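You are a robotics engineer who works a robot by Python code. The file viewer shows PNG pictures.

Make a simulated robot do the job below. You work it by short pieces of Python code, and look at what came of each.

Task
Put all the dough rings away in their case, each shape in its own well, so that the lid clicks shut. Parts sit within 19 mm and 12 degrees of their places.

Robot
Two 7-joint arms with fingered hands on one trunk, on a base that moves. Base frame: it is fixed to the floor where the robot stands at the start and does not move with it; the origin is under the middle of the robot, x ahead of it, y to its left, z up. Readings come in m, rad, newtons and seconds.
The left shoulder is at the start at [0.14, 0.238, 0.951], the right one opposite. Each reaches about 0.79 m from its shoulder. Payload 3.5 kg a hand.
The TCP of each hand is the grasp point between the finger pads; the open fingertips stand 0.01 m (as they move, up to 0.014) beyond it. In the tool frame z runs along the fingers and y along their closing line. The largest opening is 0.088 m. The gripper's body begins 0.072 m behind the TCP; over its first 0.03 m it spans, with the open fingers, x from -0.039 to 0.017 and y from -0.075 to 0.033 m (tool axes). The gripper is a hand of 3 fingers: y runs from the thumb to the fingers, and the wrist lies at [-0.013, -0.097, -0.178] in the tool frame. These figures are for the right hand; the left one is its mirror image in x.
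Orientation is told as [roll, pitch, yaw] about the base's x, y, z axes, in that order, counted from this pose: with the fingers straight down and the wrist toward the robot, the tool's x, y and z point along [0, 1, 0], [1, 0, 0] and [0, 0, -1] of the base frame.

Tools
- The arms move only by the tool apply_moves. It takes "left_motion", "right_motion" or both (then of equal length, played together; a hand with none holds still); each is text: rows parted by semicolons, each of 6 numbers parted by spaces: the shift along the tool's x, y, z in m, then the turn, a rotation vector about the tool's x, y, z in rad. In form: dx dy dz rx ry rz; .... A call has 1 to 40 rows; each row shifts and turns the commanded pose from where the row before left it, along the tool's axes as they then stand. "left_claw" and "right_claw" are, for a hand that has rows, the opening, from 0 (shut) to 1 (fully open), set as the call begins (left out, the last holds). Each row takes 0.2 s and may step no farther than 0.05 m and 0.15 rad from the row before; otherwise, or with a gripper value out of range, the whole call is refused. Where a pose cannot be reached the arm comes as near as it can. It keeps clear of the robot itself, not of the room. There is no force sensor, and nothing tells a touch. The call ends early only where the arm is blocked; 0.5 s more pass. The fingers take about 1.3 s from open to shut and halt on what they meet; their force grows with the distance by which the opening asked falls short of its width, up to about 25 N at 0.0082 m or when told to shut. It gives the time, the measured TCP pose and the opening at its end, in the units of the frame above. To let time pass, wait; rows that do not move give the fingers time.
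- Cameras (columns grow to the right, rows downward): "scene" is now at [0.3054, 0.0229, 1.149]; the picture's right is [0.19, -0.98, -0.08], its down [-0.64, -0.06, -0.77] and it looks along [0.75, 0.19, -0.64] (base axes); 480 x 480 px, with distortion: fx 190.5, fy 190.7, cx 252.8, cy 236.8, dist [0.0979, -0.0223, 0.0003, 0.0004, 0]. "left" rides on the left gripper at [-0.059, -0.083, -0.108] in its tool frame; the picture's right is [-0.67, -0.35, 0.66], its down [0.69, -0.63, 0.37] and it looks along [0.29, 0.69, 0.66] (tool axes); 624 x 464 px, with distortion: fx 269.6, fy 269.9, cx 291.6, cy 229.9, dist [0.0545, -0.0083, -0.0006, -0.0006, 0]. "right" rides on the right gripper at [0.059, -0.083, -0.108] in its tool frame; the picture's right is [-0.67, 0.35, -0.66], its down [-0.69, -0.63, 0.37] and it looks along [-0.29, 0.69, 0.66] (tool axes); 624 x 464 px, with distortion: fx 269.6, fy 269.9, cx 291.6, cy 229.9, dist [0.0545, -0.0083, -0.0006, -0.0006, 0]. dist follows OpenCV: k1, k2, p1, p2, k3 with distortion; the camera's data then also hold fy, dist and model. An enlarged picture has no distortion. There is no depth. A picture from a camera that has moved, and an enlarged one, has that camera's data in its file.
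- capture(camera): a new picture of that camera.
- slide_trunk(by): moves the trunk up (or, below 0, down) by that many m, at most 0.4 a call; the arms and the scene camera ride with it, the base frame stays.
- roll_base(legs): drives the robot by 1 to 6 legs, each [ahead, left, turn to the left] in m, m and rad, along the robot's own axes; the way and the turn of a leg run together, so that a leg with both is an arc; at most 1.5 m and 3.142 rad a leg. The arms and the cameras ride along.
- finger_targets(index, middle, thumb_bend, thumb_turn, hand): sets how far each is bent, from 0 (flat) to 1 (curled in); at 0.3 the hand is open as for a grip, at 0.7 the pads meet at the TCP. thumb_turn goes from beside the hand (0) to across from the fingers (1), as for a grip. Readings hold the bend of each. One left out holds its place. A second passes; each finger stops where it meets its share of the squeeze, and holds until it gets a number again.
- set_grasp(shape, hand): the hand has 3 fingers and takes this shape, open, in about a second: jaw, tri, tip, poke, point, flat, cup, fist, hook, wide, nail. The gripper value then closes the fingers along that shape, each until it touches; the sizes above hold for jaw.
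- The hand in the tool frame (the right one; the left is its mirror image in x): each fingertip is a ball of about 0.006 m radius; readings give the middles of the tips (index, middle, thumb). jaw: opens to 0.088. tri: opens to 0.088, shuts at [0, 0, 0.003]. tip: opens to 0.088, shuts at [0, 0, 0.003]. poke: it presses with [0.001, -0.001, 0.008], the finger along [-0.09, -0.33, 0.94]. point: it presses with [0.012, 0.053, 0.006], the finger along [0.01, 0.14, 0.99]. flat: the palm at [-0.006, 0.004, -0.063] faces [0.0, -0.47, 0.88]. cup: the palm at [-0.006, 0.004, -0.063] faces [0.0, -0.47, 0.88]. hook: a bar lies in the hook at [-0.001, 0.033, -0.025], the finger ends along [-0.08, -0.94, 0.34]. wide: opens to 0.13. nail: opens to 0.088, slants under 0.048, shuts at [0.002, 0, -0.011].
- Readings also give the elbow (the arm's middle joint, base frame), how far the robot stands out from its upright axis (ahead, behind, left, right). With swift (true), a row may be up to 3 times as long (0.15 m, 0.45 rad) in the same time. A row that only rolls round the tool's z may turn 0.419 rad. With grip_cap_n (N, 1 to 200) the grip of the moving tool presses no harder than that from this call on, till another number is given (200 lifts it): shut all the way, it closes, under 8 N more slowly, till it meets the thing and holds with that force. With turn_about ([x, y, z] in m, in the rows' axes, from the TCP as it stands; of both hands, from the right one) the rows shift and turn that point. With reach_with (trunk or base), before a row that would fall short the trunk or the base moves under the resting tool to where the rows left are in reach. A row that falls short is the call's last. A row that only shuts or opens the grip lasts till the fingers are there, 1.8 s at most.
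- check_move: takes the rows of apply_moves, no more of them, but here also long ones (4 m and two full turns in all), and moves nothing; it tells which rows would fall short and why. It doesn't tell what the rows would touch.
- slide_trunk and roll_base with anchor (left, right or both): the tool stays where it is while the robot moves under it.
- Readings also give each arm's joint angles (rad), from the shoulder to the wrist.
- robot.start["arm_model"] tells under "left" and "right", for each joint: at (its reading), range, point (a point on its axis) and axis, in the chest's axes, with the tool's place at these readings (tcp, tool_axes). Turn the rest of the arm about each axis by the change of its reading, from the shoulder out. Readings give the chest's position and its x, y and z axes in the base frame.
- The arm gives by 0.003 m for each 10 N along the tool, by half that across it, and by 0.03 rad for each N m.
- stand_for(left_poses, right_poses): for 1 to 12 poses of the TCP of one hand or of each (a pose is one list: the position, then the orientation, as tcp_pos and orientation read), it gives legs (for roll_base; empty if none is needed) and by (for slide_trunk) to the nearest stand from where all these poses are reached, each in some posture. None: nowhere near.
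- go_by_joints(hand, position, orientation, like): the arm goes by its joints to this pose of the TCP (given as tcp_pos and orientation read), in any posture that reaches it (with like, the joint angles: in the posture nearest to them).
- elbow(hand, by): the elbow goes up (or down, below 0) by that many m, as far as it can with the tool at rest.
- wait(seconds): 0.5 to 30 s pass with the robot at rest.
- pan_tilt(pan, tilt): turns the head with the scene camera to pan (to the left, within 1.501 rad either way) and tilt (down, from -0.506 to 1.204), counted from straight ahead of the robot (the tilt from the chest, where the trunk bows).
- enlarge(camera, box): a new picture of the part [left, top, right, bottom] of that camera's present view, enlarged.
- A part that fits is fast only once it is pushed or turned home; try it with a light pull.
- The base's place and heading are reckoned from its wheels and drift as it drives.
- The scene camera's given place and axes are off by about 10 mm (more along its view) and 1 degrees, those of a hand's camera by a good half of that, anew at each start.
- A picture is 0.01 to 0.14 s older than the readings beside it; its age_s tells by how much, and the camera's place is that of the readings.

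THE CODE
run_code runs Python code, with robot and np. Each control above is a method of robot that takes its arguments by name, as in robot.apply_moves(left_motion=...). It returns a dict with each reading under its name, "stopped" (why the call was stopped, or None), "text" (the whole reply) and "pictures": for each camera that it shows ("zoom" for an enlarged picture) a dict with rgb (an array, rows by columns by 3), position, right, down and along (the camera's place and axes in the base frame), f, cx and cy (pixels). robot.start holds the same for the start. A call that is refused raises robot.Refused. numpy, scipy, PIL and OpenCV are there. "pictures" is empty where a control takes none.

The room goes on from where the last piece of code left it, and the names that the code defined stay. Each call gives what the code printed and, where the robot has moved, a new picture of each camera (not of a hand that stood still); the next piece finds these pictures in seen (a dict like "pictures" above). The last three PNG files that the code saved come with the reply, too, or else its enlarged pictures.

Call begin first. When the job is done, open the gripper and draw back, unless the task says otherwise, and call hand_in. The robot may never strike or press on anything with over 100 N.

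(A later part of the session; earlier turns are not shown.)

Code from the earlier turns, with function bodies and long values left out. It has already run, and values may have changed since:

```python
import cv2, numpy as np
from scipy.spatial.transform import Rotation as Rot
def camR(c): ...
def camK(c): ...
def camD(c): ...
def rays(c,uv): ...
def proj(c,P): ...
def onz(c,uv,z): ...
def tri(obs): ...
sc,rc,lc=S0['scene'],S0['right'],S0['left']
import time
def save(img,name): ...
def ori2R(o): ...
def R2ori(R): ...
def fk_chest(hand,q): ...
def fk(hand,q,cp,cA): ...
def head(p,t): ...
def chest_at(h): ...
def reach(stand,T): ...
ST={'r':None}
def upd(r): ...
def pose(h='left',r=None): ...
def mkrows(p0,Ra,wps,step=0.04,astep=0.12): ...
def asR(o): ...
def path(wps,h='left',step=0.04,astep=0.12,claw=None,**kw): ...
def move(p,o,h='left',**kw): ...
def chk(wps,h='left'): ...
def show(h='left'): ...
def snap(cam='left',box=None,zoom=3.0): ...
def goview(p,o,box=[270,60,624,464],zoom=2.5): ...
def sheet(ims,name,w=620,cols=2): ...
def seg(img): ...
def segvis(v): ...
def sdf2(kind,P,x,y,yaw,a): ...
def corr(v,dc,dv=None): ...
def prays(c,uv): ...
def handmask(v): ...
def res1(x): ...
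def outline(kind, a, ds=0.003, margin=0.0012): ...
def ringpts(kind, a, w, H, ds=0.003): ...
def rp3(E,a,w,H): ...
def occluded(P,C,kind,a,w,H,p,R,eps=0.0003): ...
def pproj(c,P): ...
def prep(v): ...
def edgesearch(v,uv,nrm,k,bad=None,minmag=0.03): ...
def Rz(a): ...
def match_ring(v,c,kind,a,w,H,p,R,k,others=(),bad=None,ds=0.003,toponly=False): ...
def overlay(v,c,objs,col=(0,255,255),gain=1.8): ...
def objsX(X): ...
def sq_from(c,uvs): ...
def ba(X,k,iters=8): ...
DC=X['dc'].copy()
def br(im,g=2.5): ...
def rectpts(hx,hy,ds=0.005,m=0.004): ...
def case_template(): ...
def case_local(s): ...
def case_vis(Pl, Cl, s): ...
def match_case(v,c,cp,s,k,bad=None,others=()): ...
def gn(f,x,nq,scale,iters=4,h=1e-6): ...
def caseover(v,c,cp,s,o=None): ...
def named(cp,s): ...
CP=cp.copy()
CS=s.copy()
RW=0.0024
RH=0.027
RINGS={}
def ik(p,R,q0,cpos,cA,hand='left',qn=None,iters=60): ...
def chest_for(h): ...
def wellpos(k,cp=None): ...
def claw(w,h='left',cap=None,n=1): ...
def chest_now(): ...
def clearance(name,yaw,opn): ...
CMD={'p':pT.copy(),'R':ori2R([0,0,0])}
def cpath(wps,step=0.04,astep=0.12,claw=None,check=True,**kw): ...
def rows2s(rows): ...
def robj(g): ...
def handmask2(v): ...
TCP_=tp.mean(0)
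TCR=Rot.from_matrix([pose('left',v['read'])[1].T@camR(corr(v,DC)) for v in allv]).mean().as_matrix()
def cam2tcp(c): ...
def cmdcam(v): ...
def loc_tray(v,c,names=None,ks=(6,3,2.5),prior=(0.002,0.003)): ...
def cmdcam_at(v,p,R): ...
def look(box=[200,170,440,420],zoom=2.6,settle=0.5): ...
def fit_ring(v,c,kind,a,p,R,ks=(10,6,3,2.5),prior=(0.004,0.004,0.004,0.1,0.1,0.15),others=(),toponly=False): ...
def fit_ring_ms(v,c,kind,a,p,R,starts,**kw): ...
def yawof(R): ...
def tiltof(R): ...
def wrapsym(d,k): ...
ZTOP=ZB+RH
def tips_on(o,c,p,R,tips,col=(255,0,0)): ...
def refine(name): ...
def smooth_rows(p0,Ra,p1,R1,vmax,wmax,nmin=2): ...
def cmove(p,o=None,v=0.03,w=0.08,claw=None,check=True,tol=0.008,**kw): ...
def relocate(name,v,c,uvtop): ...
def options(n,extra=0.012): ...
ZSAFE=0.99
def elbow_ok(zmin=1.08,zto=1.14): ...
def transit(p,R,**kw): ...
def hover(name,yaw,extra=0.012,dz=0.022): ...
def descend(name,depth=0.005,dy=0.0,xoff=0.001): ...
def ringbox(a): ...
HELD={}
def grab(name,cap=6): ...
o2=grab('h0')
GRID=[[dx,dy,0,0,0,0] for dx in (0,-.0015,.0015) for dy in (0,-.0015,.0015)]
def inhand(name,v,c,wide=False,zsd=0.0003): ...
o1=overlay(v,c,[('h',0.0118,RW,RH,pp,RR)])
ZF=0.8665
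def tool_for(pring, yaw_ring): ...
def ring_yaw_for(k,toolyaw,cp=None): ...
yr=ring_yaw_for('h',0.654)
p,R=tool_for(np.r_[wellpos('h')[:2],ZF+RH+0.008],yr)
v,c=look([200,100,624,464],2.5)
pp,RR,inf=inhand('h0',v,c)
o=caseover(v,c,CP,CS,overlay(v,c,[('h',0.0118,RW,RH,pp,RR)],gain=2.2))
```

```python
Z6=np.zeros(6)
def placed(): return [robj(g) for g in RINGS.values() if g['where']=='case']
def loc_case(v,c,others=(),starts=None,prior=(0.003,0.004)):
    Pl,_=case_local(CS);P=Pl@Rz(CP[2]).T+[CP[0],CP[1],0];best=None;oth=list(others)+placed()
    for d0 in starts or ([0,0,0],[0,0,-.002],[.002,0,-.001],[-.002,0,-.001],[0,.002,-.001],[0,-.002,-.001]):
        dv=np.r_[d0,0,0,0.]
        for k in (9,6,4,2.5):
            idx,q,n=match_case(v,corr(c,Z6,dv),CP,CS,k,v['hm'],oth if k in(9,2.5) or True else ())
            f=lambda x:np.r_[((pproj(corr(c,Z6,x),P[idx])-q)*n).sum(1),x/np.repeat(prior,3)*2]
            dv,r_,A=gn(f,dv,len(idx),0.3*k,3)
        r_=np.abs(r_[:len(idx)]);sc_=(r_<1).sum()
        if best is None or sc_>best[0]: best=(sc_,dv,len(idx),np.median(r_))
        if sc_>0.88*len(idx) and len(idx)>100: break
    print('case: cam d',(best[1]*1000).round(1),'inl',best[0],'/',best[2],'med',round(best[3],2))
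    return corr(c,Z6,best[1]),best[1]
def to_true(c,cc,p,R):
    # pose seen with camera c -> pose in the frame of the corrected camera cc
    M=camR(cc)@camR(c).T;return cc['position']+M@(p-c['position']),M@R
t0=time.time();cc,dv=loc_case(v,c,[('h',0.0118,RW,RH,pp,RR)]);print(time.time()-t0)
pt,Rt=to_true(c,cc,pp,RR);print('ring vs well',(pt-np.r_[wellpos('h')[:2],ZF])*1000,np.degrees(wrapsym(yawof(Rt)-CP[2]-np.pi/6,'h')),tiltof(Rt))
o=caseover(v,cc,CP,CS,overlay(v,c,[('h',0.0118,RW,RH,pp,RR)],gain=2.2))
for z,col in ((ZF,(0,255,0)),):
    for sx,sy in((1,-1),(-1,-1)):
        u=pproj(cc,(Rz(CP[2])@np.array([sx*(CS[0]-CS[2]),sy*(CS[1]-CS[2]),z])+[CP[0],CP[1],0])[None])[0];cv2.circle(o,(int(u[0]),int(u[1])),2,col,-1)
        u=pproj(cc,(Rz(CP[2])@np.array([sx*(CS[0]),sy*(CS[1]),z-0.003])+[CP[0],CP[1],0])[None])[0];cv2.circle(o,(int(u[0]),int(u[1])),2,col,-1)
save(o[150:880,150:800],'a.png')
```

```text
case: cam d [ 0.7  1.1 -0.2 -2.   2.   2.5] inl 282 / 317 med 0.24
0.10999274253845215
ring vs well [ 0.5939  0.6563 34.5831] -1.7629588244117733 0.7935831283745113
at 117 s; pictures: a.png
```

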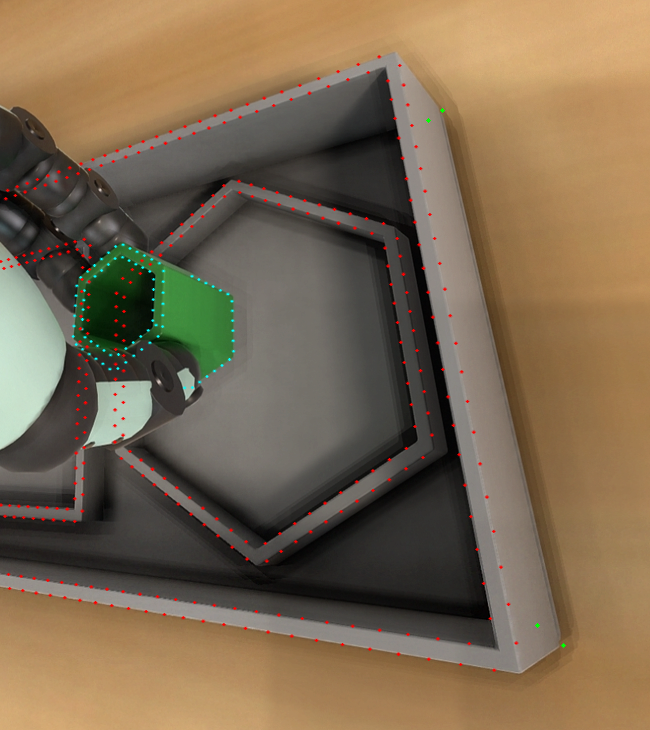

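```python
ZF=0.8673
def casebox(g): return {'h':[200,150,520,464],'s':[200,150,520,464],'c':[200,150,520,464]}[g['k']]
def measure(name,target=None,wide=False):
    g=RINGS[name];v,c=look(casebox(g),2.5)
    pp,RR,inf=inhand(name,v,c,wide);cc,dv=loc_case(v,c,[(g['k'],g['a'],RW,RH,pp,RR)])
    pt,Rt=to_true(c,cc,pp,RR)
    HELD['true']=(pt,Rt);HELD['view']=(v,c,cc,pp,RR)
    base=CP[2]+(np.pi/6 if g['k']=='h' else 0)
    print('  ring vs well',((pt-np.r_[wellpos(g['k'])[:2],ZF])*1000).round(1),'yaw',round(np.degrees(wrapsym(yawof(Rt)-base,g['k'])),1),'tilt',round(tiltof(Rt),1))
    return v,c,cc
def vis_held(name):
    g=RINGS[name];v,c,cc,pp,RR=HELD['view']
    o=overlay(v,c,[(g['k'],g['a'],RW,RH,pp,RR)],gain=2.2);v2=dict(v);v2['rgb']=o
    return caseover(v,cc,CP,CS,o)
def goto_ring(name,xy,z,yaw=None,v=0.006,level=1.0):
    # move so that the held ring's bottom centre gets to xy,z (true frame)
    g=RINGS[name];pt,Rt=HELD['true']
    if g['k']=='c': yw=yawof(Rt)
    else:
        base=CP[2]+(np.pi/6 if g['k']=='h' else 0) if yaw is None else yaw
        yw=yawof(Rt)+wrapsym(base-yawof(Rt),g['k'])
    rv=Rot.from_matrix(Rz(yw)@Rt.T).as_rotvec();rv[:2]*=level;M=Rot.from_rotvec(rv).as_matrix()
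    Rn=M@CMD['R'];pn=CMD['p']+CMD['R']@HELD['p']+(np.r_[xy[:2],z]-pt)-Rn@HELD['p']
    cmove(pn,Rn,v=v,w=0.04);HELD['true']=(np.r_[xy[:2],z],M@Rt)
def survey(k,v=None,c=None,cc=None,names=None,quiet=False):
    if v is None:
        v,c=look([200,150,520,464],2.5);cc,dv=loc_case(v,c)
    names=names or sorted([n for n,g in RINGS.items() if g['k']==k and g['where']=='case'],reverse=True);base=CP[2]+(np.pi/6 if k=='h' else 0);w=wellpos(k)
    for n in names:
        g=RINGS[n];oth=[robj(o) for m_,o in RINGS.items() if m_!=n and o['where']=='case' and o['k']==k]
        p,R,inf=fit_ring_ms(v,cc,k,g['a'],g['p'],g['R'],[[dx,dy,0,0,0,0] for dx,dy in((0,0),(.001,0),(-.001,0),(0,.001),(0,-.001))],ks=(5,3,2.5),prior=(0.003,0.003,0.0001,0.002,0.002,0.1),others=oth,toponly=True)
        if inf['n']>15 and inf['inl']>0.6: g['p']=np.r_[p[:2],ZF];g['yaw']=yawof(R);g['R']=Rz(g['yaw'])
        if not quiet: print('  ',n,'off',((p-w)[:2]*1000).round(1),'yaw',round(np.degrees(wrapsym(yawof(R)-base,k)),1),'n',inf['n'],'inl',round(inf['inl'],2))
    return overlay(v,cc,[robj(RINGS[n]) for n in names],gain=2.2)
def release(name,extra=0.008,up=0.05):
    g=RINGS[name];pt,Rt=HELD['true']
    claw(min(0.088,2*g['a']+extra));upd(robot.wait(seconds=0.5))
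    g.update(where='case',p=np.r_[pt[:2],ZF],yaw=yawof(Rt),R=Rz(yawof(Rt)))
    cmove(CMD['p']+[0,0,up],v=0.008)
HELD['true']=(pt,Rt)
goto_ring('h0',wellpos('h'),ZF+0.005);measure('h0');o1=vis_held('h0')
goto_ring('h0',wellpos('h'),ZF,v=0.003);measure('h0')
release('h0');o2=survey('h');sheet([o1,o2],'a.png');show()
```

```text
in hand: top [-0.2 -1.2 -5. ] tips mid y -1.2 axis [ 0.009 -0.01  -1.   ] yaw -5.3 n 47 inl 0.94 w 0.0192
case: cam d [ 0.1  0.9 -0.5 -2.7  1.5 -4.5] inl 207 / 249 med 0.35
  ring vs well [ 0.5 -0.7  4.7] yaw -2.5 tilt 0.4
in hand: top [-2.7 -0.9 -5.1] tips mid y -1.2 axis [-0.006 -0.008 -1.   ] yaw -5.3 n 51 inl 0.82 w 0.0189
case: cam d [-1.   0.1  0.5 -1.9 -1.3 -2.5] inl 194 / 245 med 0.33
  ring vs well [ 0.6 -2.   1.2] yaw 0.1 tilt 0.8
case: cam d [-0.1  1.3 -0.1 -2.2 -0.2 -3.6] inl 325 / 350 med 0.21
   h0 off [ 1.6 -1.7] yaw -0.3 n 69 inl 0.88
left t 124.9 tcp [0.7766, 0.3664, 0.9401] [0.006, 0.008, 0.748] w 0.03 elbow [0.4583, 0.438, 1.2172] q [0.709, 1.669, -0.925, 1.662, 1.379, -1.375, 2.004] trunk [-0.264, 0.191]
at 125 s; pictures: scene, left, a.png
```

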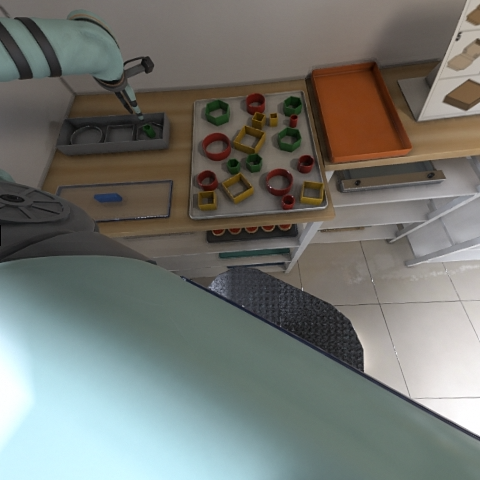

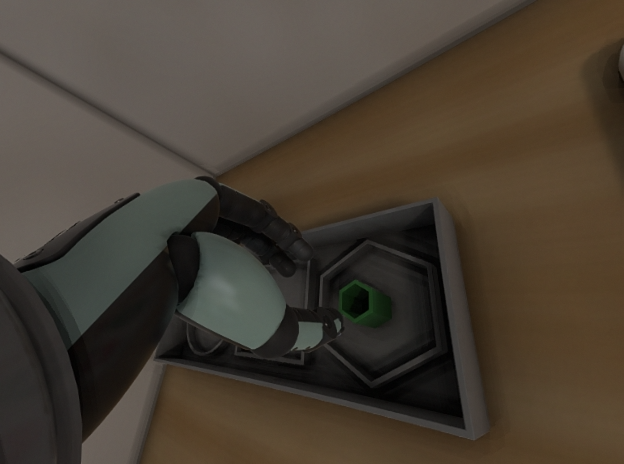

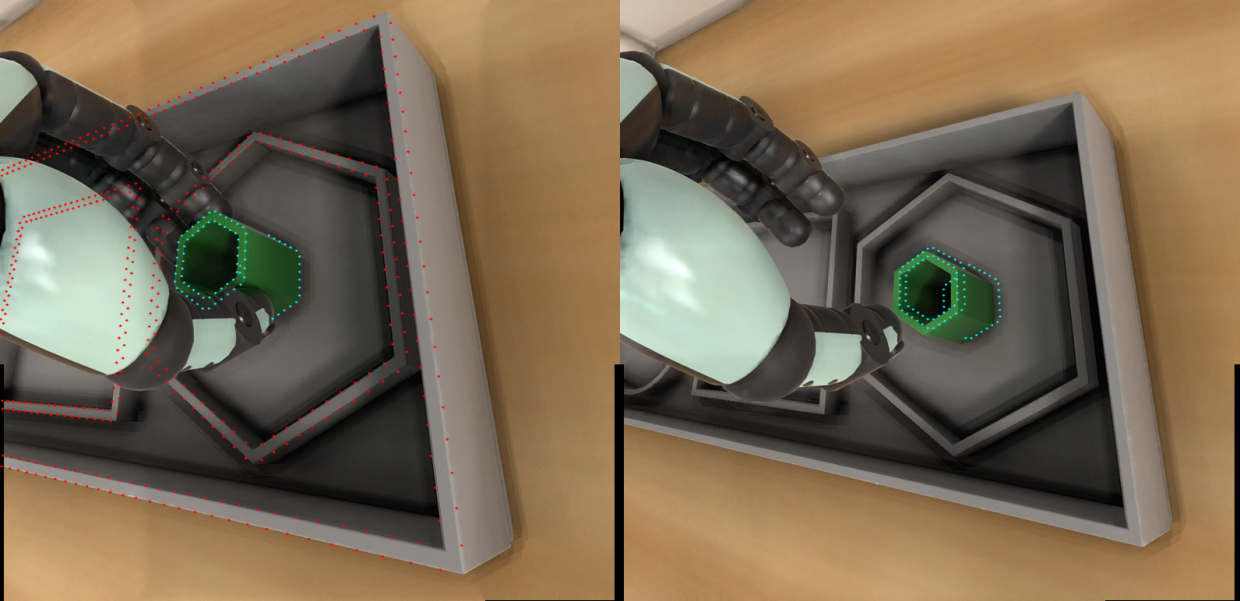

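```python
def Kchan(v,kind):
    key='K'+kind
    if key not in v:
        a=cv2.GaussianBlur(v['rgb'].astype(np.float32),(0,0),0.6);R,G,B=a[...,0],a[...,1],a[...,2]
        K={'h':G-0.6*R-0.4*B,'c':R-1.15*G,'s':(R+G)/2-1.25*B}[kind]
        v[key]=np.sqrt(np.maximum(K,0)+2).astype(np.float32)
    return v[key]
def edgesearch2(v,K,uv,nrm,k,bad=None,minmag=0.2):
    s=np.arange(-k-1,k+1.01,0.5);tan=np.c_[-nrm[:,1],nrm[:,0]];prof=0
    for tt in (-2,-1,0,1,2):
        Q=(uv[:,None,:]+nrm[:,None,:]*s[None,:,None]+tan[:,None,:]*tt).astype(np.float32)
        prof=prof+cv2.remap(K,Q[...,0],Q[...,1],cv2.INTER_LINEAR,borderMode=cv2.BORDER_REPLICATE)**2/5
    gl=prof[:,2:]-prof[:,:-2];g=np.sqrt(prof[:,2:])-np.sqrt(prof[:,:-2]);ss=s[1:-1]
    loc=(gl[:,1:-1]>=gl[:,2:])&(gl[:,1:-1]>=gl[:,:-2])&(g[:,1:-1]>minmag)
    sc_=np.where(loc,np.sqrt(np.maximum(g[:,1:-1],0))*np.exp(-0.5*(ss[1:-1]/(0.8*k))**2),0);i=sc_.argmax(1)+1;ar=np.arange(len(uv))
    g0,g1,g2=gl[ar,i-1],gl[ar,i],gl[ar,i+1];off=ss[i]+0.5*np.clip(0.5*(g0-g2)/np.minimum(g0-2*g1+g2,-1e-9),-1,1)
    Hh,Ww=K.shape[:2];see=(uv[:,0]>2)&(uv[:,0]<Ww-3)&(uv[:,1]>2)&(uv[:,1]<Hh-3)
    ui=np.clip(uv.round().astype(int),0,[Ww-1,Hh-1]);see&=~v['bad'][ui[:,1],ui[:,0]]
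    if bad is not None: see&=~bad[ui[:,1],ui[:,0]]
    return uv+nrm*off[:,None],see&(sc_.max(1)>0),g[ar,i],see
def match_ring2(v,c,kind,a,p,R,k,others=(),ds=0.0015,toponly=False):
    E=ringpts(kind,a,RW,RH,ds)
    if toponly: E=E[E[:,7]>0]
    P=rp3(E,a,RW,RH)@R.T+p
    keep=~occluded(P,c['position'],kind,a,RW,RH,p,R)
    for o in others:
        if keep.any(): keep[keep]=~occluded(P[keep],c['position'],*o,eps=-0.0006)
    keep&=((P-c['position'])@c['along'])>0.02
    E=E[keep];P=P[keep]
    if len(E)==0: return E,np.zeros((0,2)),np.zeros((0,2)),np.zeros(0),0
    uv=pproj(c,P);t=pproj(c,P+np.c_[E[:,4:6],np.zeros(len(E))]@R.T*1e-4)-uv;t/=np.linalg.norm(t,axis=1,keepdims=True);n=np.c_[-t[:,1],t[:,0]]
    ins=np.where(E[:,7:8]>0,np.c_[E[:,0:2]*(2*E[:,6:7]-1),np.zeros(len(E))],[0,0,1.])
    n*=np.sign(((pproj(c,P+ins@R.T*1e-4)-uv)*n).sum(1))[:,None]
    q,ok,g,see=edgesearch2(v,Kchan(v,kind),uv,n,k,v['hm'])
    return E[ok],q[ok],n[ok],g[ok],int(see.sum())
def fit_ring(v,c,kind,a,p,R,ks=(10,6,3,2.5),prior=(0.004,0.004,0.004,0.1,0.1,0.15),others=(),toponly=False,x0=None):
    x=np.zeros(6) if x0 is None else np.array(x0,float);prior=np.array(prior,float).copy()
    if kind=='c': prior[5]=0.001
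    cen=p+R@[0,0,RH]
    def T(x):
        RR=Rot.from_rotvec(x[3:]).as_matrix()@R;return cen+x[:3]-RR@[0,0,RH],RR
    for k in ks:
        E,q,n,g,ns=match_ring2(v,c,kind,a,*T(x),k,others,toponly=toponly);L=rp3(E,a,RW,RH);wg=np.sqrt(np.minimum(g,1.0))
        if len(L)<6: return (*T(x),dict(x=x,n=ns,med=9,inl=0,ninl=0,score=0))
        def f(x):
            pp,RR=T(x);return np.r_[((pproj(c,L@RR.T+pp)-q)*n).sum(1)*wg,x/prior*2]
        x,r_,A=gn(f,x,len(L),0.3*k,3)
    r_=np.abs(r_[:len(L)])/wg
    return (*T(x),dict(x=x,n=ns,med=float(np.median(r_)),inl=float((r_<1.5).sum()/max(ns,1)),ninl=int((r_<1.5).sum()),score=float((np.minimum(g,1.2)*np.exp(-0.5*(r_/1.2)**2)).sum())))
def fit_ring_ms(v,c,kind,a,p,R,starts,**kw):
    best=None
    for d in starts:
        o=fit_ring(v,c,kind,a,p,R,x0=d,**kw)
        if best is None or o[2]['score']>best[2]['score']: best=o
    return best
def survey(k,v=None,c=None,cc=None,names=None,quiet=False):
    if v is None:
        v,c=look([200,150,520,464],2.5);cc,dv=loc_case(v,c)
    HELD['sv']=(v,c,cc)
    names=names or sorted([n for n,g in RINGS.items() if g['k']==k and g['where']=='case'],reverse=True);base=CP[2]+(np.pi/6 if k=='h' else 0);w=wellpos(k)
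    for n in names:
        g=RINGS[n];oth=[robj(o) for m_,o in RINGS.items() if m_!=n and o['where']=='case' and o['k']==k]
        p,R,inf=fit_ring_ms(v,cc,k,g['a'],g['p'],g['R'],GRID,ks=(6,4,2.5),prior=(0.003,0.003,0.0001,0.002,0.002,0.1),toponly=len(oth)>0)
        if inf['n']>15 and inf['inl']>0.4: g['p']=np.r_[p[:2],ZF];g['yaw']=yawof(R);g['R']=Rz(g['yaw'])
        if not quiet: print('  ',n,'off',((p-w)[:2]*1000).round(1),'yaw',round(np.degrees(wrapsym(yawof(R)-base,k)),1),'n',inf['n'],'inl',round(inf['inl'],2))
    return overlay(v,cc,[robj(RINGS[n]) for n in names],gain=2.2)
o2=survey('h')
v,c,cc,pp,RR=HELD['view']
p,R,inf=fit_ring_ms(v,c,'h',0.0118,pp,RR,GRID+[[dx,dy,0,0,0,0] for dx,dy in((.003,0),(-.003,0),(0,.003),(0,-.003))],ks=(6,4,3,2.5),prior=(0.004,0.004,0.0003,0.1,0.1,0.15));print(inf,(to_true(c,cc,p,R)[0]-np.r_[wellpos('h')[:2],ZF])*1000)
sheet([o2[230:560,250:620],overlay(v,c,[('h',0.0118,RW,RH,p,R)],gain=2.2)[200:530,130:500]],'a.png')
```

```text
case: cam d [-0.1  1.2 -0.1 -2.3 -0.2 -3.6] inl 321 / 352 med 0.24
   h0 off [-0.1  0.3] yaw -1.5 n 110 inl 0.89
{'x': array([-0.0017,  0.0021,  0.    , -0.0091,  0.0079,  0.0194]), 'n': 47, 'med': 0.4185197479365255, 'inl': 0.7021276595744681, 'ninl': 33, 'score': 19.695258065941424} [-1.2768 -0.175   1.1734]
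at 125 s; pictures: scene, a.png
```

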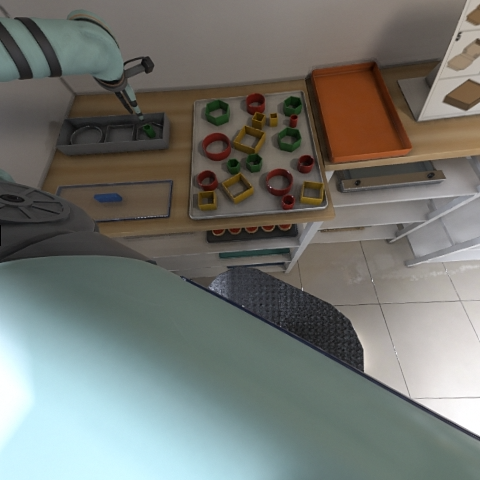

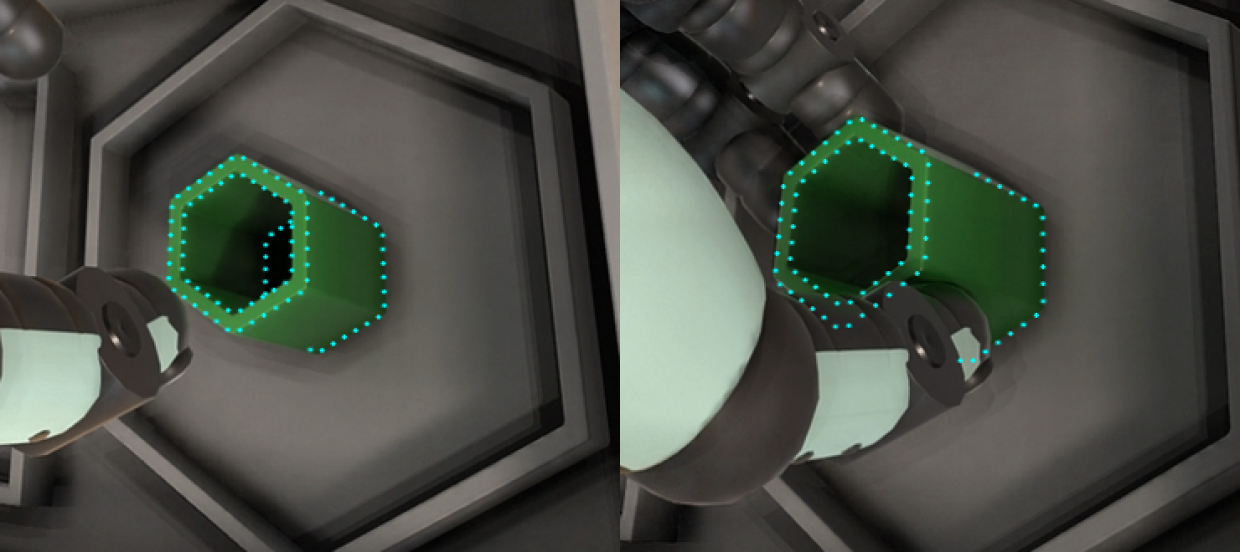

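```python
def handmask2(v,fingers=True):
    r=v['read'];M=np.zeros(v['rgb'].shape[:2],np.uint8)
    def P2(pl):
        n=cv2.undistortPoints(np.array(pl,float).reshape(-1,1,2),camK(lc),camD(lc)).reshape(-1,2);return np.round(n*v['f']+[v['cx'],v['cy']]).astype(np.int32)
    cv2.fillPoly(M,[P2([(0,250),(190,170),(222,178),(225,235),(250,245),(275,275),(290,300),(302,312),(300,345),(262,360),(190,330),(90,440),(90,464),(0,464)])],1)
    for i,(t,root) in enumerate(zip(r['left_fingertips'],[(215,195),(215,225),(275,332)])):
        if i<2 and not fingers: continue
        Q=TCR.T@(np.array(t)-TCP_);u=Q[:2]/Q[2]*v['f']+[v['cx'],v['cy']];rad=0.0072*v['f']/Q[2]
        cv2.line(M,tuple(int(a) for a in u),tuple(int(a) for a in P2([root])[0]),1,int(2*rad))
    return M>0
_mr2=match_ring2
def look(box=[200,170,440,420],zoom=2.6,settle=0.5):
    upd(robot.wait(seconds=settle))
    v=prep(snap('left',box,zoom));v['hm']=handmask2(v);v['hmr']=handmask2(v,False);v['cmd']=(CMD['p'].copy(),CMD['R'].copy());return v,cmdcam(v)
def ringview(v):
    o=dict(v);o['hm']=v['hmr'];return o
def refine(name):
    g=RINGS[name]
    v,c=look([240,190,480,400] if g['a']<0.02 else [230,170,520,440],2.6)
    oth=[robj(o) for n,o in RINGS.items() if n!=name and o['where']=='tray' and np.linalg.norm(o['p']-g['p'])<0.12]
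    p,R,inf=fit_ring_ms(v,c,g['k'],g['a'],g['p'],g['R'],GRID,ks=(8,5,3,2.5),prior=(0.004,0.004,0.0005,0.003,0.003,0.1),others=oth)
    print(name,'seen d',((p-g['p'])*1000).round(1),'dyaw',round(np.degrees(wrapsym(yawof(R)-g['yaw'],g['k'])),1),'n',inf['n'],'inl',round(inf['inl'],2))
    g['seen']=(p,R);o=overlay(v,c,[(g['k'],g['a'],RW,RH,p,R)])
    if inf['inl']<0.45: save(o,'bad.png');raise RuntimeError('ring not where expected')
    return o
def descend(name,depth=0.005,dy=0.0,xoff=0.001):
    g=RINGS[name];ps,Rs=g['seen'];yaw=R2ori(CMD['R'])[2];yaw+=wrapsym(yawof(Rs)-yaw,g['k'])
    R=ori2R([0,0,yaw]);p=np.r_[ps[:2],ps[2]+RH-depth]-R@[xoff,dy,0]
    cmove(np.r_[p[:2],CMD['p'][2]-0.004],R,v=0.004);cmove(p,R,v=0.006)
    v,c=look(ringbox(g['a']),2.6)
    pp,RR,inf=fit_ring_ms(ringview(v),c,g['k'],g['a'],ps,Rs,GRID,ks=(6,4,2.5),prior=(0.004,0.004,0.0005,0.02,0.02,0.1))
    top=R.T@(pp+RR@[0,0,RH]-p);HELD['ztop']=top[2]
    print('at depth: ring top in tool',(top*1000).round(1),'tilt',round(tiltof(RR),1),inf['n'],round(inf['inl'],2));g['seen']=(pp,RR)
    o=overlay(v,c,[(g['k'],g['a'],RW,RH,pp,RR)])
    if inf['inl']<0.4 or tiltof(RR)>3: save(o,'bad.png');raise RuntimeError('ring not where expected')
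    return o
def inhand(name,v,c,wide=False,zsd=0.0003):
    g=RINGS[name];hp=HELD['p'].copy();hp[2]+=HELD['ztop']-(HELD['p']+HELD['R']@[0,0,RH])[2]
    p=CMD['p']+CMD['R']@hp;R=CMD['R']@HELD['R']
    st=list(GRID)
    if wide: st+=[[dx,dy,0,0,0,0] for dx,dy in((.003,0),(-.003,0),(0,.003),(0,-.003))]+[[0,0,0]+list(CMD['R']@d) for d in ([.1,0,0],[-.1,0,0],[0,.1,0],[0,-.1,0],[0,0,.1],[0,0,-.1])]
    pp,RR,inf=fit_ring_ms(ringview(v),c,g['k'],g['a'],p,R,st,ks=(7,4,3,2.5),prior=(0.004,0.004,zsd,0.1,0.1,0.15))
    HELD['p']=CMD['R'].T@(pp-CMD['p']);HELD['R']=CMD['R'].T@RR
    top=HELD['p']+HELD['R']@[0,0,RH];ft=np.array(ST['r']['left_fingertips'])
    print('in hand: top',(top*1000).round(1),'tips mid y',round(500*(ft[:2,1].mean()+ft[2,1]),1),'axis',(HELD['R'][:2,2]).round(3),'yaw',round(np.degrees(wrapsym(yawof(RR)-R2ori(CMD['R'])[2],g['k'])),1),'n',inf['n'],'inl',round(inf['inl'],2),'med',round(inf['med'],2),'w',ST['r']['left_width'])
    return pp,RR,inf
def carry(name,toolyaw,dz=0.008):
    g=RINGS[name];k=g['k'];inner=[n for n,o in RINGS.items() if o['k']==k and o['where']=='case']
    yr=ring_yaw_for(k,toolyaw);p,R=tool_for(np.r_[wellpos(k)[:2],ZF+RH+dz],yr)
    transit(p,R);cmove(p,R,v=0.012);measure(name,wide=True);return vis_held(name)
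print(options('h1'))
o1=hover('h1',RINGS['h1']['yaw'],0.010);o2=descend('h1');o3=grab('h1');o4=carry('h1',0.654);show();sheet([o1,o2,o3,o4],'a.png',w=560)
```

```text
[(-0.856, 4), (0.191, 5)]
h1 seen d [-1.4 -0.4 -0.2] dyaw 0.2 n 150 inl 0.84
at depth: ring top in tool [ 0.5  0.7 -4.7] tilt 0.0 136 0.81
closed 0.0314 [[-0.0048, 0.0215, 0.0034], [0.0098, 0.0213, 0.003], [0.0001, -0.0222, 0.0013]]
in hand: top [ 0.7 -0.1 -4.7] tips mid y -0.4 axis [0.008 0.001] yaw -0.3 n 125 inl 0.74 med 0.09 w 0.0314
in hand: top [ 0.6 -0.1 -4.7] tips mid y -0.4 axis [0.01  0.005] yaw -0.1 n 127 inl 0.7 med 0.15 w 0.0314
case: cam d [ 2.1  0.5 -1.2 -2.7 -1.  -1.2] inl 286 / 312 med 0.27
  ring vs well [ 2.3 -0.1 33.6] yaw 0.1 tilt 0.4
left t 148.3 tcp [0.7783, 0.3632, 0.9232] [0.003, -0.003, 0.659] w 0.0314 elbow [0.4573, 0.4384, 1.2068] q [0.634, 1.649, -0.881, 1.656, 1.299, -1.278, 1.922] trunk [-0.264, 0.191]
at 148 s; pictures: scene, left, a.png
```

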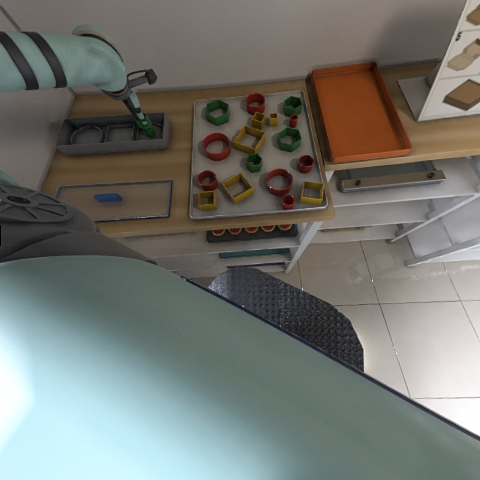

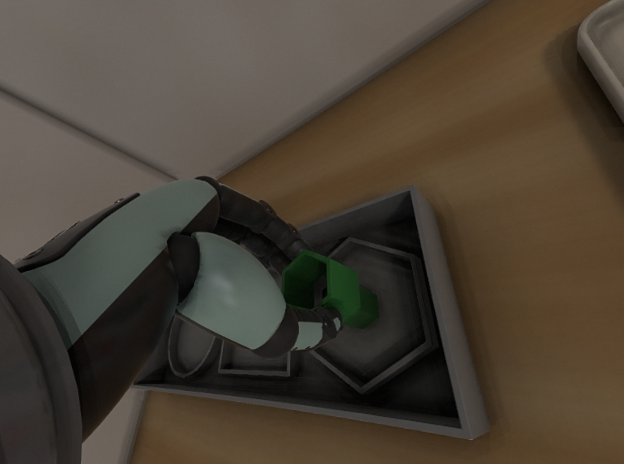

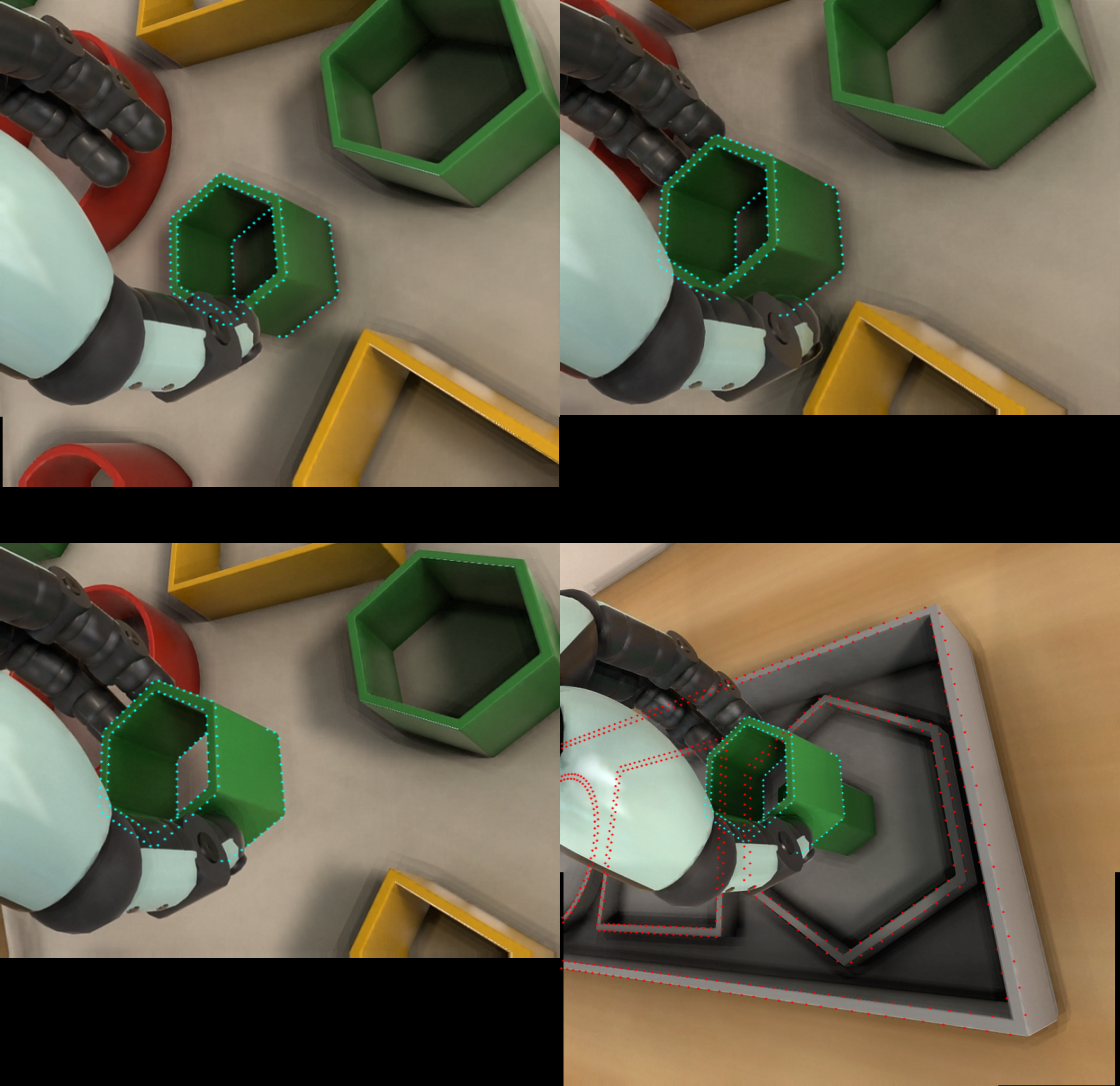

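```python
def target_xy(name):
    g=RINGS[name];w=wellpos(g['k'])[:2];inn=g['k']+str(g['i']-1)
    if g['i']==0: return w
    p=RINGS[inn]['p'][:2];d=w-p;n=np.linalg.norm(d);lim=0.0008 if n<0.003 else 0.0012
    return p+d*min(1,lim/max(n,1e-9))
def align(name):
    xy=target_xy(name)
    for it in range(4):
        goto_ring(name,xy,ZF+RH+(0.004 if it%2==0 else 0.0055),v=0.004);measure(name)
        e=np.linalg.norm(HELD['true'][0][:2]-xy)
        if e<0.001: break
    else: raise RuntimeError('not aligned')
def lower(name,zend=0.0008):
    xy=target_xy(name)
    for z in (RH-0.007,0.006,zend):
        if z<zend: continue
        hp,hR=HELD['p'].copy(),HELD['R'].copy()
        goto_ring(name,xy,ZF+z,v=0.004,level=0.0);measure(name)
        sl=np.linalg.norm(HELD['p']-hp);an=np.linalg.norm(Rot.from_matrix(hR.T@HELD['R']).as_rotvec()[:2])
        if sl>0.0025 or an>0.06: save(vis_held(name),'bad.png');raise RuntimeError('ring shifted in the hand %.4f %.3f'%(sl,an))
    return vis_held(name)
align('h1');o1=lower('h1');release('h1');o2=survey('h');sheet([o1,o2],'a.png');show()
```

```text
in hand: top [ 0.6 -0.1 -4.7] tips mid y -0.4 axis [0.009 0.006] yaw -0.1 n 127 inl 0.67 med 0.13 w 0.0314
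case: cam d [ 1.7  0.3 -0.8 -0.6  0.6  0.6] inl 290 / 309 med 0.29
  ring vs well [-0.8  0.2 31.5] yaw 0.1 tilt 0.2
in hand: top [ 0.6 -0.  -4.7] tips mid y -0.4 axis [0.007 0.005] yaw -0.1 n 127 inl 0.48 med 0.15 w 0.0314
case: cam d [ 0.9  0.3 -0.6 -1.1  0.3  2.2] inl 254 / 285 med 0.24
  ring vs well [-0.9  0.  20.2] yaw 0.1 tilt 0.3
in hand: top [ 0.5 -0.1 -4.7] tips mid y -0.4 axis [0.008 0.005] yaw -0.1 n 127 inl 0.57 med 0.18 w 0.0314
case: cam d [ 0.5 -0.  -0.6 -1.1  0.1  4. ] inl 214 / 254 med 0.26
  ring vs well [-0.5 -0.3  6.1] yaw 0.2 tilt 0.3
in hand: top [ 0.6 -0.  -4.8] tips mid y -0.4 axis [0.012 0.004] yaw -0.2 n 129 inl 0.75 med 0.22 w 0.0314
case: cam d [ 0.3 -0.2 -0.3 -0.8  0.7 -2. ] inl 208 / 241 med 0.29
  ring vs well [ 0.4 -0.4  1.2] yaw -0.4 tilt 0.1
case: cam d [ 1.6  0.4 -0.5 -0.9  1.2 -1.9] inl 353 / 381 med 0.21
   h1 off [0.6 0.5] yaw -0.5 n 112 inl 0.99
   h0 off [-0.   0.4] yaw -1.3 n 80 inl 1.0
left t 158.8 tcp [0.7777, 0.3633, 0.9413] [0.011, -0.006, 0.649] w 0.0398 elbow [0.4545, 0.443, 1.2158] q [0.642, 1.679, -0.86, 1.676, 1.337, -1.306, 1.901] trunk [-0.264, 0.191]
at 159 s; pictures: scene, left, a.png
```

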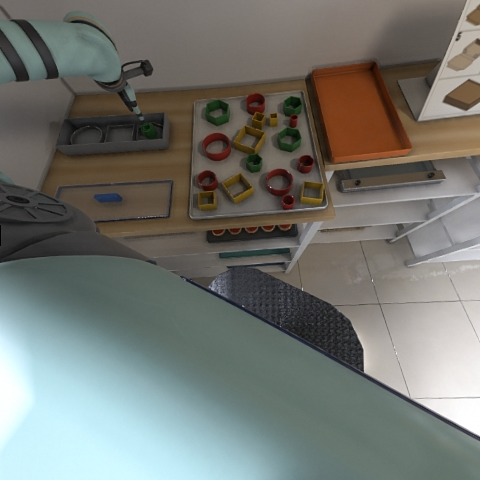

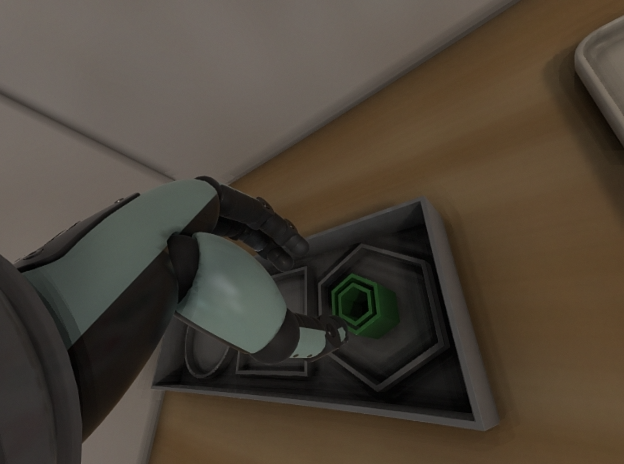

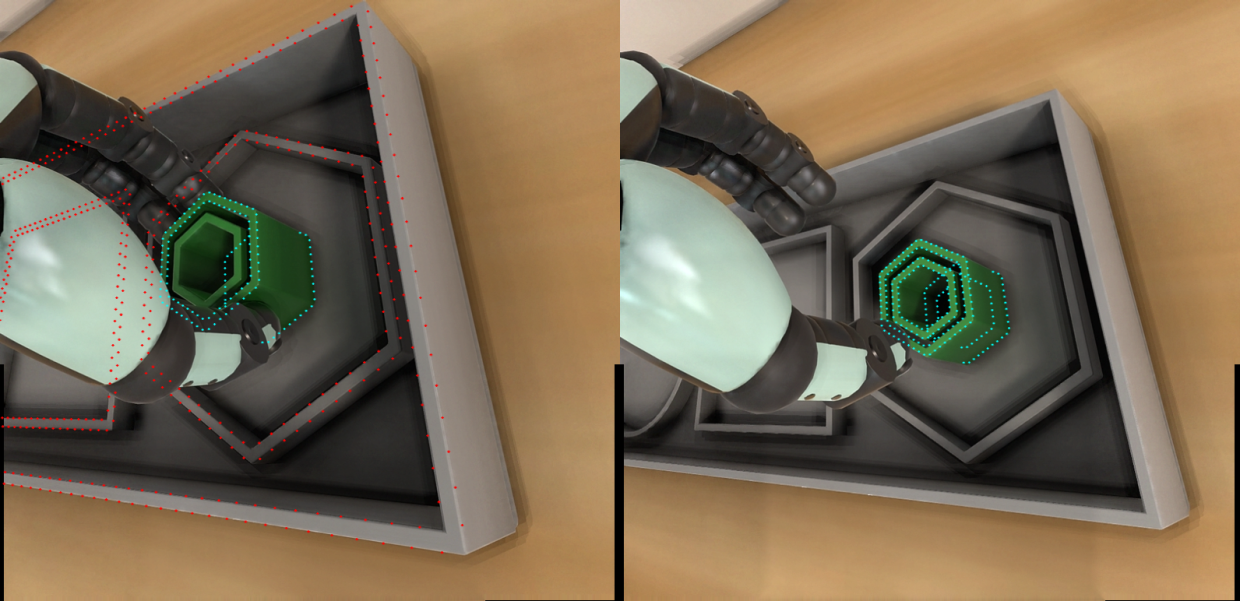

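```python
_loc=loc_case
def loc_case(v,c,others=(),starts=None,prior=(0.003,0.004)):
    Pl,_=case_local(CS);P=Pl@Rz(CP[2]).T+[CP[0],CP[1],0];best=None;oth=list(others)+placed()
    for d0 in starts or ([0,0,0],[0,0,-.002],[.002,0,-.001],[-.002,0,-.001],[0,.002,-.001],[0,-.002,-.001],[.002,.002,0],[0,0,.002]):
        dv=np.r_[d0,0,0,0.]
        for k in (9,6,4,2.5):
            idx,q,n=match_case(v,corr(c,Z6,dv),CP,CS,k,v['hm'],oth)
            f=lambda x:np.r_[((pproj(corr(c,Z6,x),P[idx])-q)*n).sum(1),x/np.repeat(prior,3)*2]
            dv,r_,A=gn(f,dv,len(idx),0.3*k,3)
        r_=np.abs(r_[:len(idx)]);sc_=(r_<1).sum()
        if best is None or sc_>best[0]: best=(sc_,dv,len(idx),np.median(r_))
    if best[0]<0.65*best[2] or best[0]<60 or np.abs(best[1][:3]).max()>0.005:
        save(caseover(v,corr(c,Z6,best[1]),CP,CS),'bad.png');raise RuntimeError('case not where expected '+str(best))
    print('   case: cam d',(best[1]*1000).round(1),best[0],'/',best[2],end=' ')
    return corr(c,Z6,best[1]),best[1]
def pick(name,yaw,extra=0.012,depth=0.005):
    o1=hover(name,yaw,extra);o2=descend(name,depth);o3=grab(name);return [o2,o3]
def put(name,toolyaw,extra=0.008,zend=0.0008):
    o4=carry(name,toolyaw);align(name);o5=lower(name,zend);release(name,extra);o6=survey(RINGS[name]['k']);return [o5,o6]
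print(options('h2'))
ims=pick('h2',RINGS['h2']['yaw']-np.pi/3);ims+=put('h2',0.654);sheet(ims,'a.png',w=500);show()
```

```text
[(-0.846, 9), (0.201, -3)]
h2 seen d [ 0.9 -1.1  0.5] dyaw -0.3 n 223 inl 0.76
at depth: ring top in tool [ 0.3 -0.8 -4.5] tilt 0.2 180 0.71
closed 0.0395 [[-0.0045, 0.0251, 0.0023], [0.0087, 0.0255, 0.0039], [-0.0006, -0.0289, 0.0024]]
in hand: top [ 0.2 -0.9 -4.5] tips mid y -1.8 axis [-0.004 -0.009] yaw 0.4 n 167 inl 0.81 med 0.2 w 0.0395
in hand: top [ 0.2 -1.  -4.5] tips mid y -1.8 axis [-0.002 -0.007] yaw 0.3 n 167 inl 0.7 med 0.15 w 0.0395
   case: cam d [ 0.5 -1.3  0.9  2.5  2.1 -0.7] 280 / 303   ring vs well [ 0.2 -1.  36.1] yaw -0.1 tilt 0.2
in hand: top [ 0.2 -1.  -4.5] tips mid y -1.8 axis [-0.003 -0.007] yaw 0.3 n 167 inl 0.7 med 0.15 w 0.0395
   case: cam d [ 0.1 -0.5  0.5  2.6  2.9 -2.2] 261 / 293   ring vs well [-0.4  0.8 30.5] yaw -0.1 tilt 0.1
in hand: top [ 0.2 -0.9 -4.4] tips mid y -1.8 axis [ 0.001 -0.012] yaw 0.2 n 167 inl 0.46 med 0.17 w 0.0395
   case: cam d [ 0.8  0.1 -0.4  2.3  2.8 -3.2] 232 / 272   ring vs well [ 1.   0.6 19.1] yaw -0.2 tilt 0.3
in hand: top [ 0.2 -1.  -4.5] tips mid y -1.8 axis [-0.004 -0.008] yaw 0.3 n 167 inl 0.56 med 0.16 w 0.0395
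   case: cam d [ 0.2 -0.6  0.1  1.4  2.3  1.8] 204 / 246   ring vs well [-1.2 -0.8  6.4] yaw 0.4 tilt 0.1
in hand: top [ 0.3 -0.8 -4.6] tips mid y -1.8 axis [-0.003 -0.006] yaw 0.1 n 167 inl 0.78 med 0.24 w 0.0394
   case: cam d [ 0.4 -0.8  0.   0.9 -0.9  0.8] 194 / 240   ring vs well [ 0.8 -0.1  0.9] yaw -0.3 tilt 0.1
   case: cam d [-0.3 -0.5 -1.6  2.1  0.4  0.7] 361 / 376    h2 off [1.1 0.5] yaw -0.3 n 155 inl 0.94
   h1 off [0.6 0.5] yaw -0.0 n 127 inl 1.0
   h0 off [0.  0.5] yaw -1.1 n 84 inl 1.0
left t 198.3 tcp [0.7768, 0.3641, 0.9399] [-0.006, 0.003, 0.649] w 0.0514 elbow [0.4539, 0.4435, 1.2161] q [0.611, 1.681, -0.84, 1.676, 1.332, -1.276, 1.895] trunk [-0.264, 0.191]
at 198 s; pictures: scene, left, a.png
```

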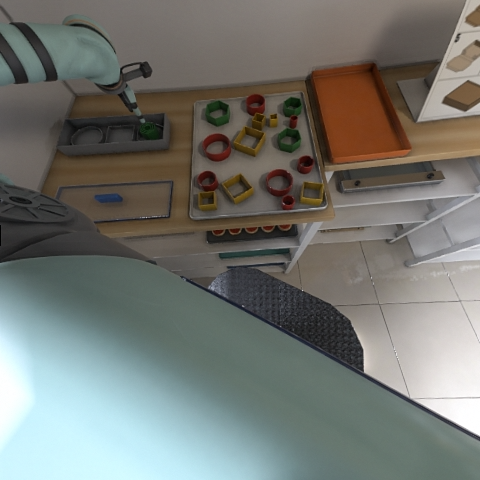

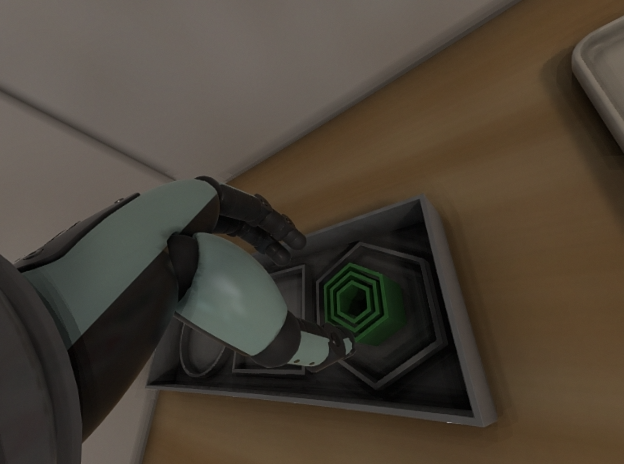

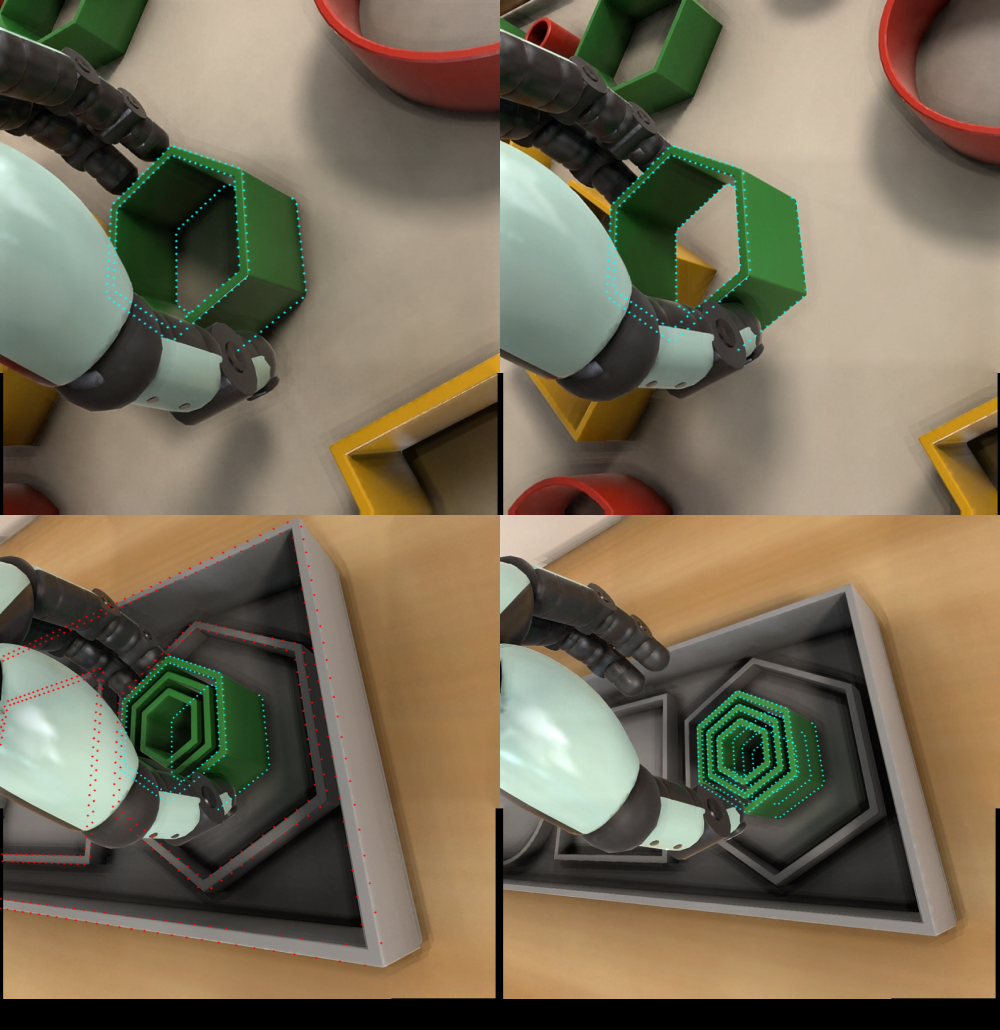

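```python
def resync():
    upd(robot.wait(seconds=0.5));c=corr(robot.capture(camera='left')['pictures']['left'],DC)
    p1,R1=cam2tcp(c);p2,R2=pose();CMD['p']=(p1+p2)/2;CMD['R']=Rot.from_matrix([R1,R2]).mean().as_matrix()
def trunk_to(h):
    cur=-ST['r']['trunk travel left (down, up)'][0]-0.064
    if abs(h-cur)<0.01: return
    before=CMD['p'].copy()
    r=upd(robot.slide_trunk(by=h-cur,anchor='left'));resync()
    print('trunk',r['trunk travel left (down, up)'],r['chest position'],'tool moved',(CMD['p']-before).round(4),r['stands out'])
transit([0.74,0.15],ori2R([0,0,0]));cmove([0.74,0.15,1.02])
trunk_to(0.12);show()
print(options('h3'),options('h4'),options('h5'))
print(chk([((0.886,-0.095,0.99),(0,0,-0.324)),((0.886,-0.095,0.885),(0,0,-0.324))]))
```

```text
trunk [-0.184, 0.271] [0.1622, -0.012, 1.104] tool moved [ 0.0007  0.0001 -0.0013] [0.548, 0.263, 0.592, 0.542]
left t 205.9 tcp [0.7403, 0.15, 1.0192] [0.002, 0.001, 0.005] w 0.0516 elbow [0.4989, 0.4106, 1.167] q [1.121, 1.71, -0.679, 2.084, 1.751, -1.66, 1.677] trunk [-0.184, 0.271]
[(-1.371, 23), (-0.324, 9), (0.723, 24)] [(-1.348, 29), (-0.3, 13), (0.747, 20)] [(-1.608, 42), (-0.561, 53), (0.487, 53)]
every row is in reach
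left fingertips at the last pose, as now bent (base frame): [[0.913, -0.11, 0.882], [0.917, -0.097, 0.882], [0.854, -0.085, 0.882]]
at 206 s; pictures: scene, right, left
```

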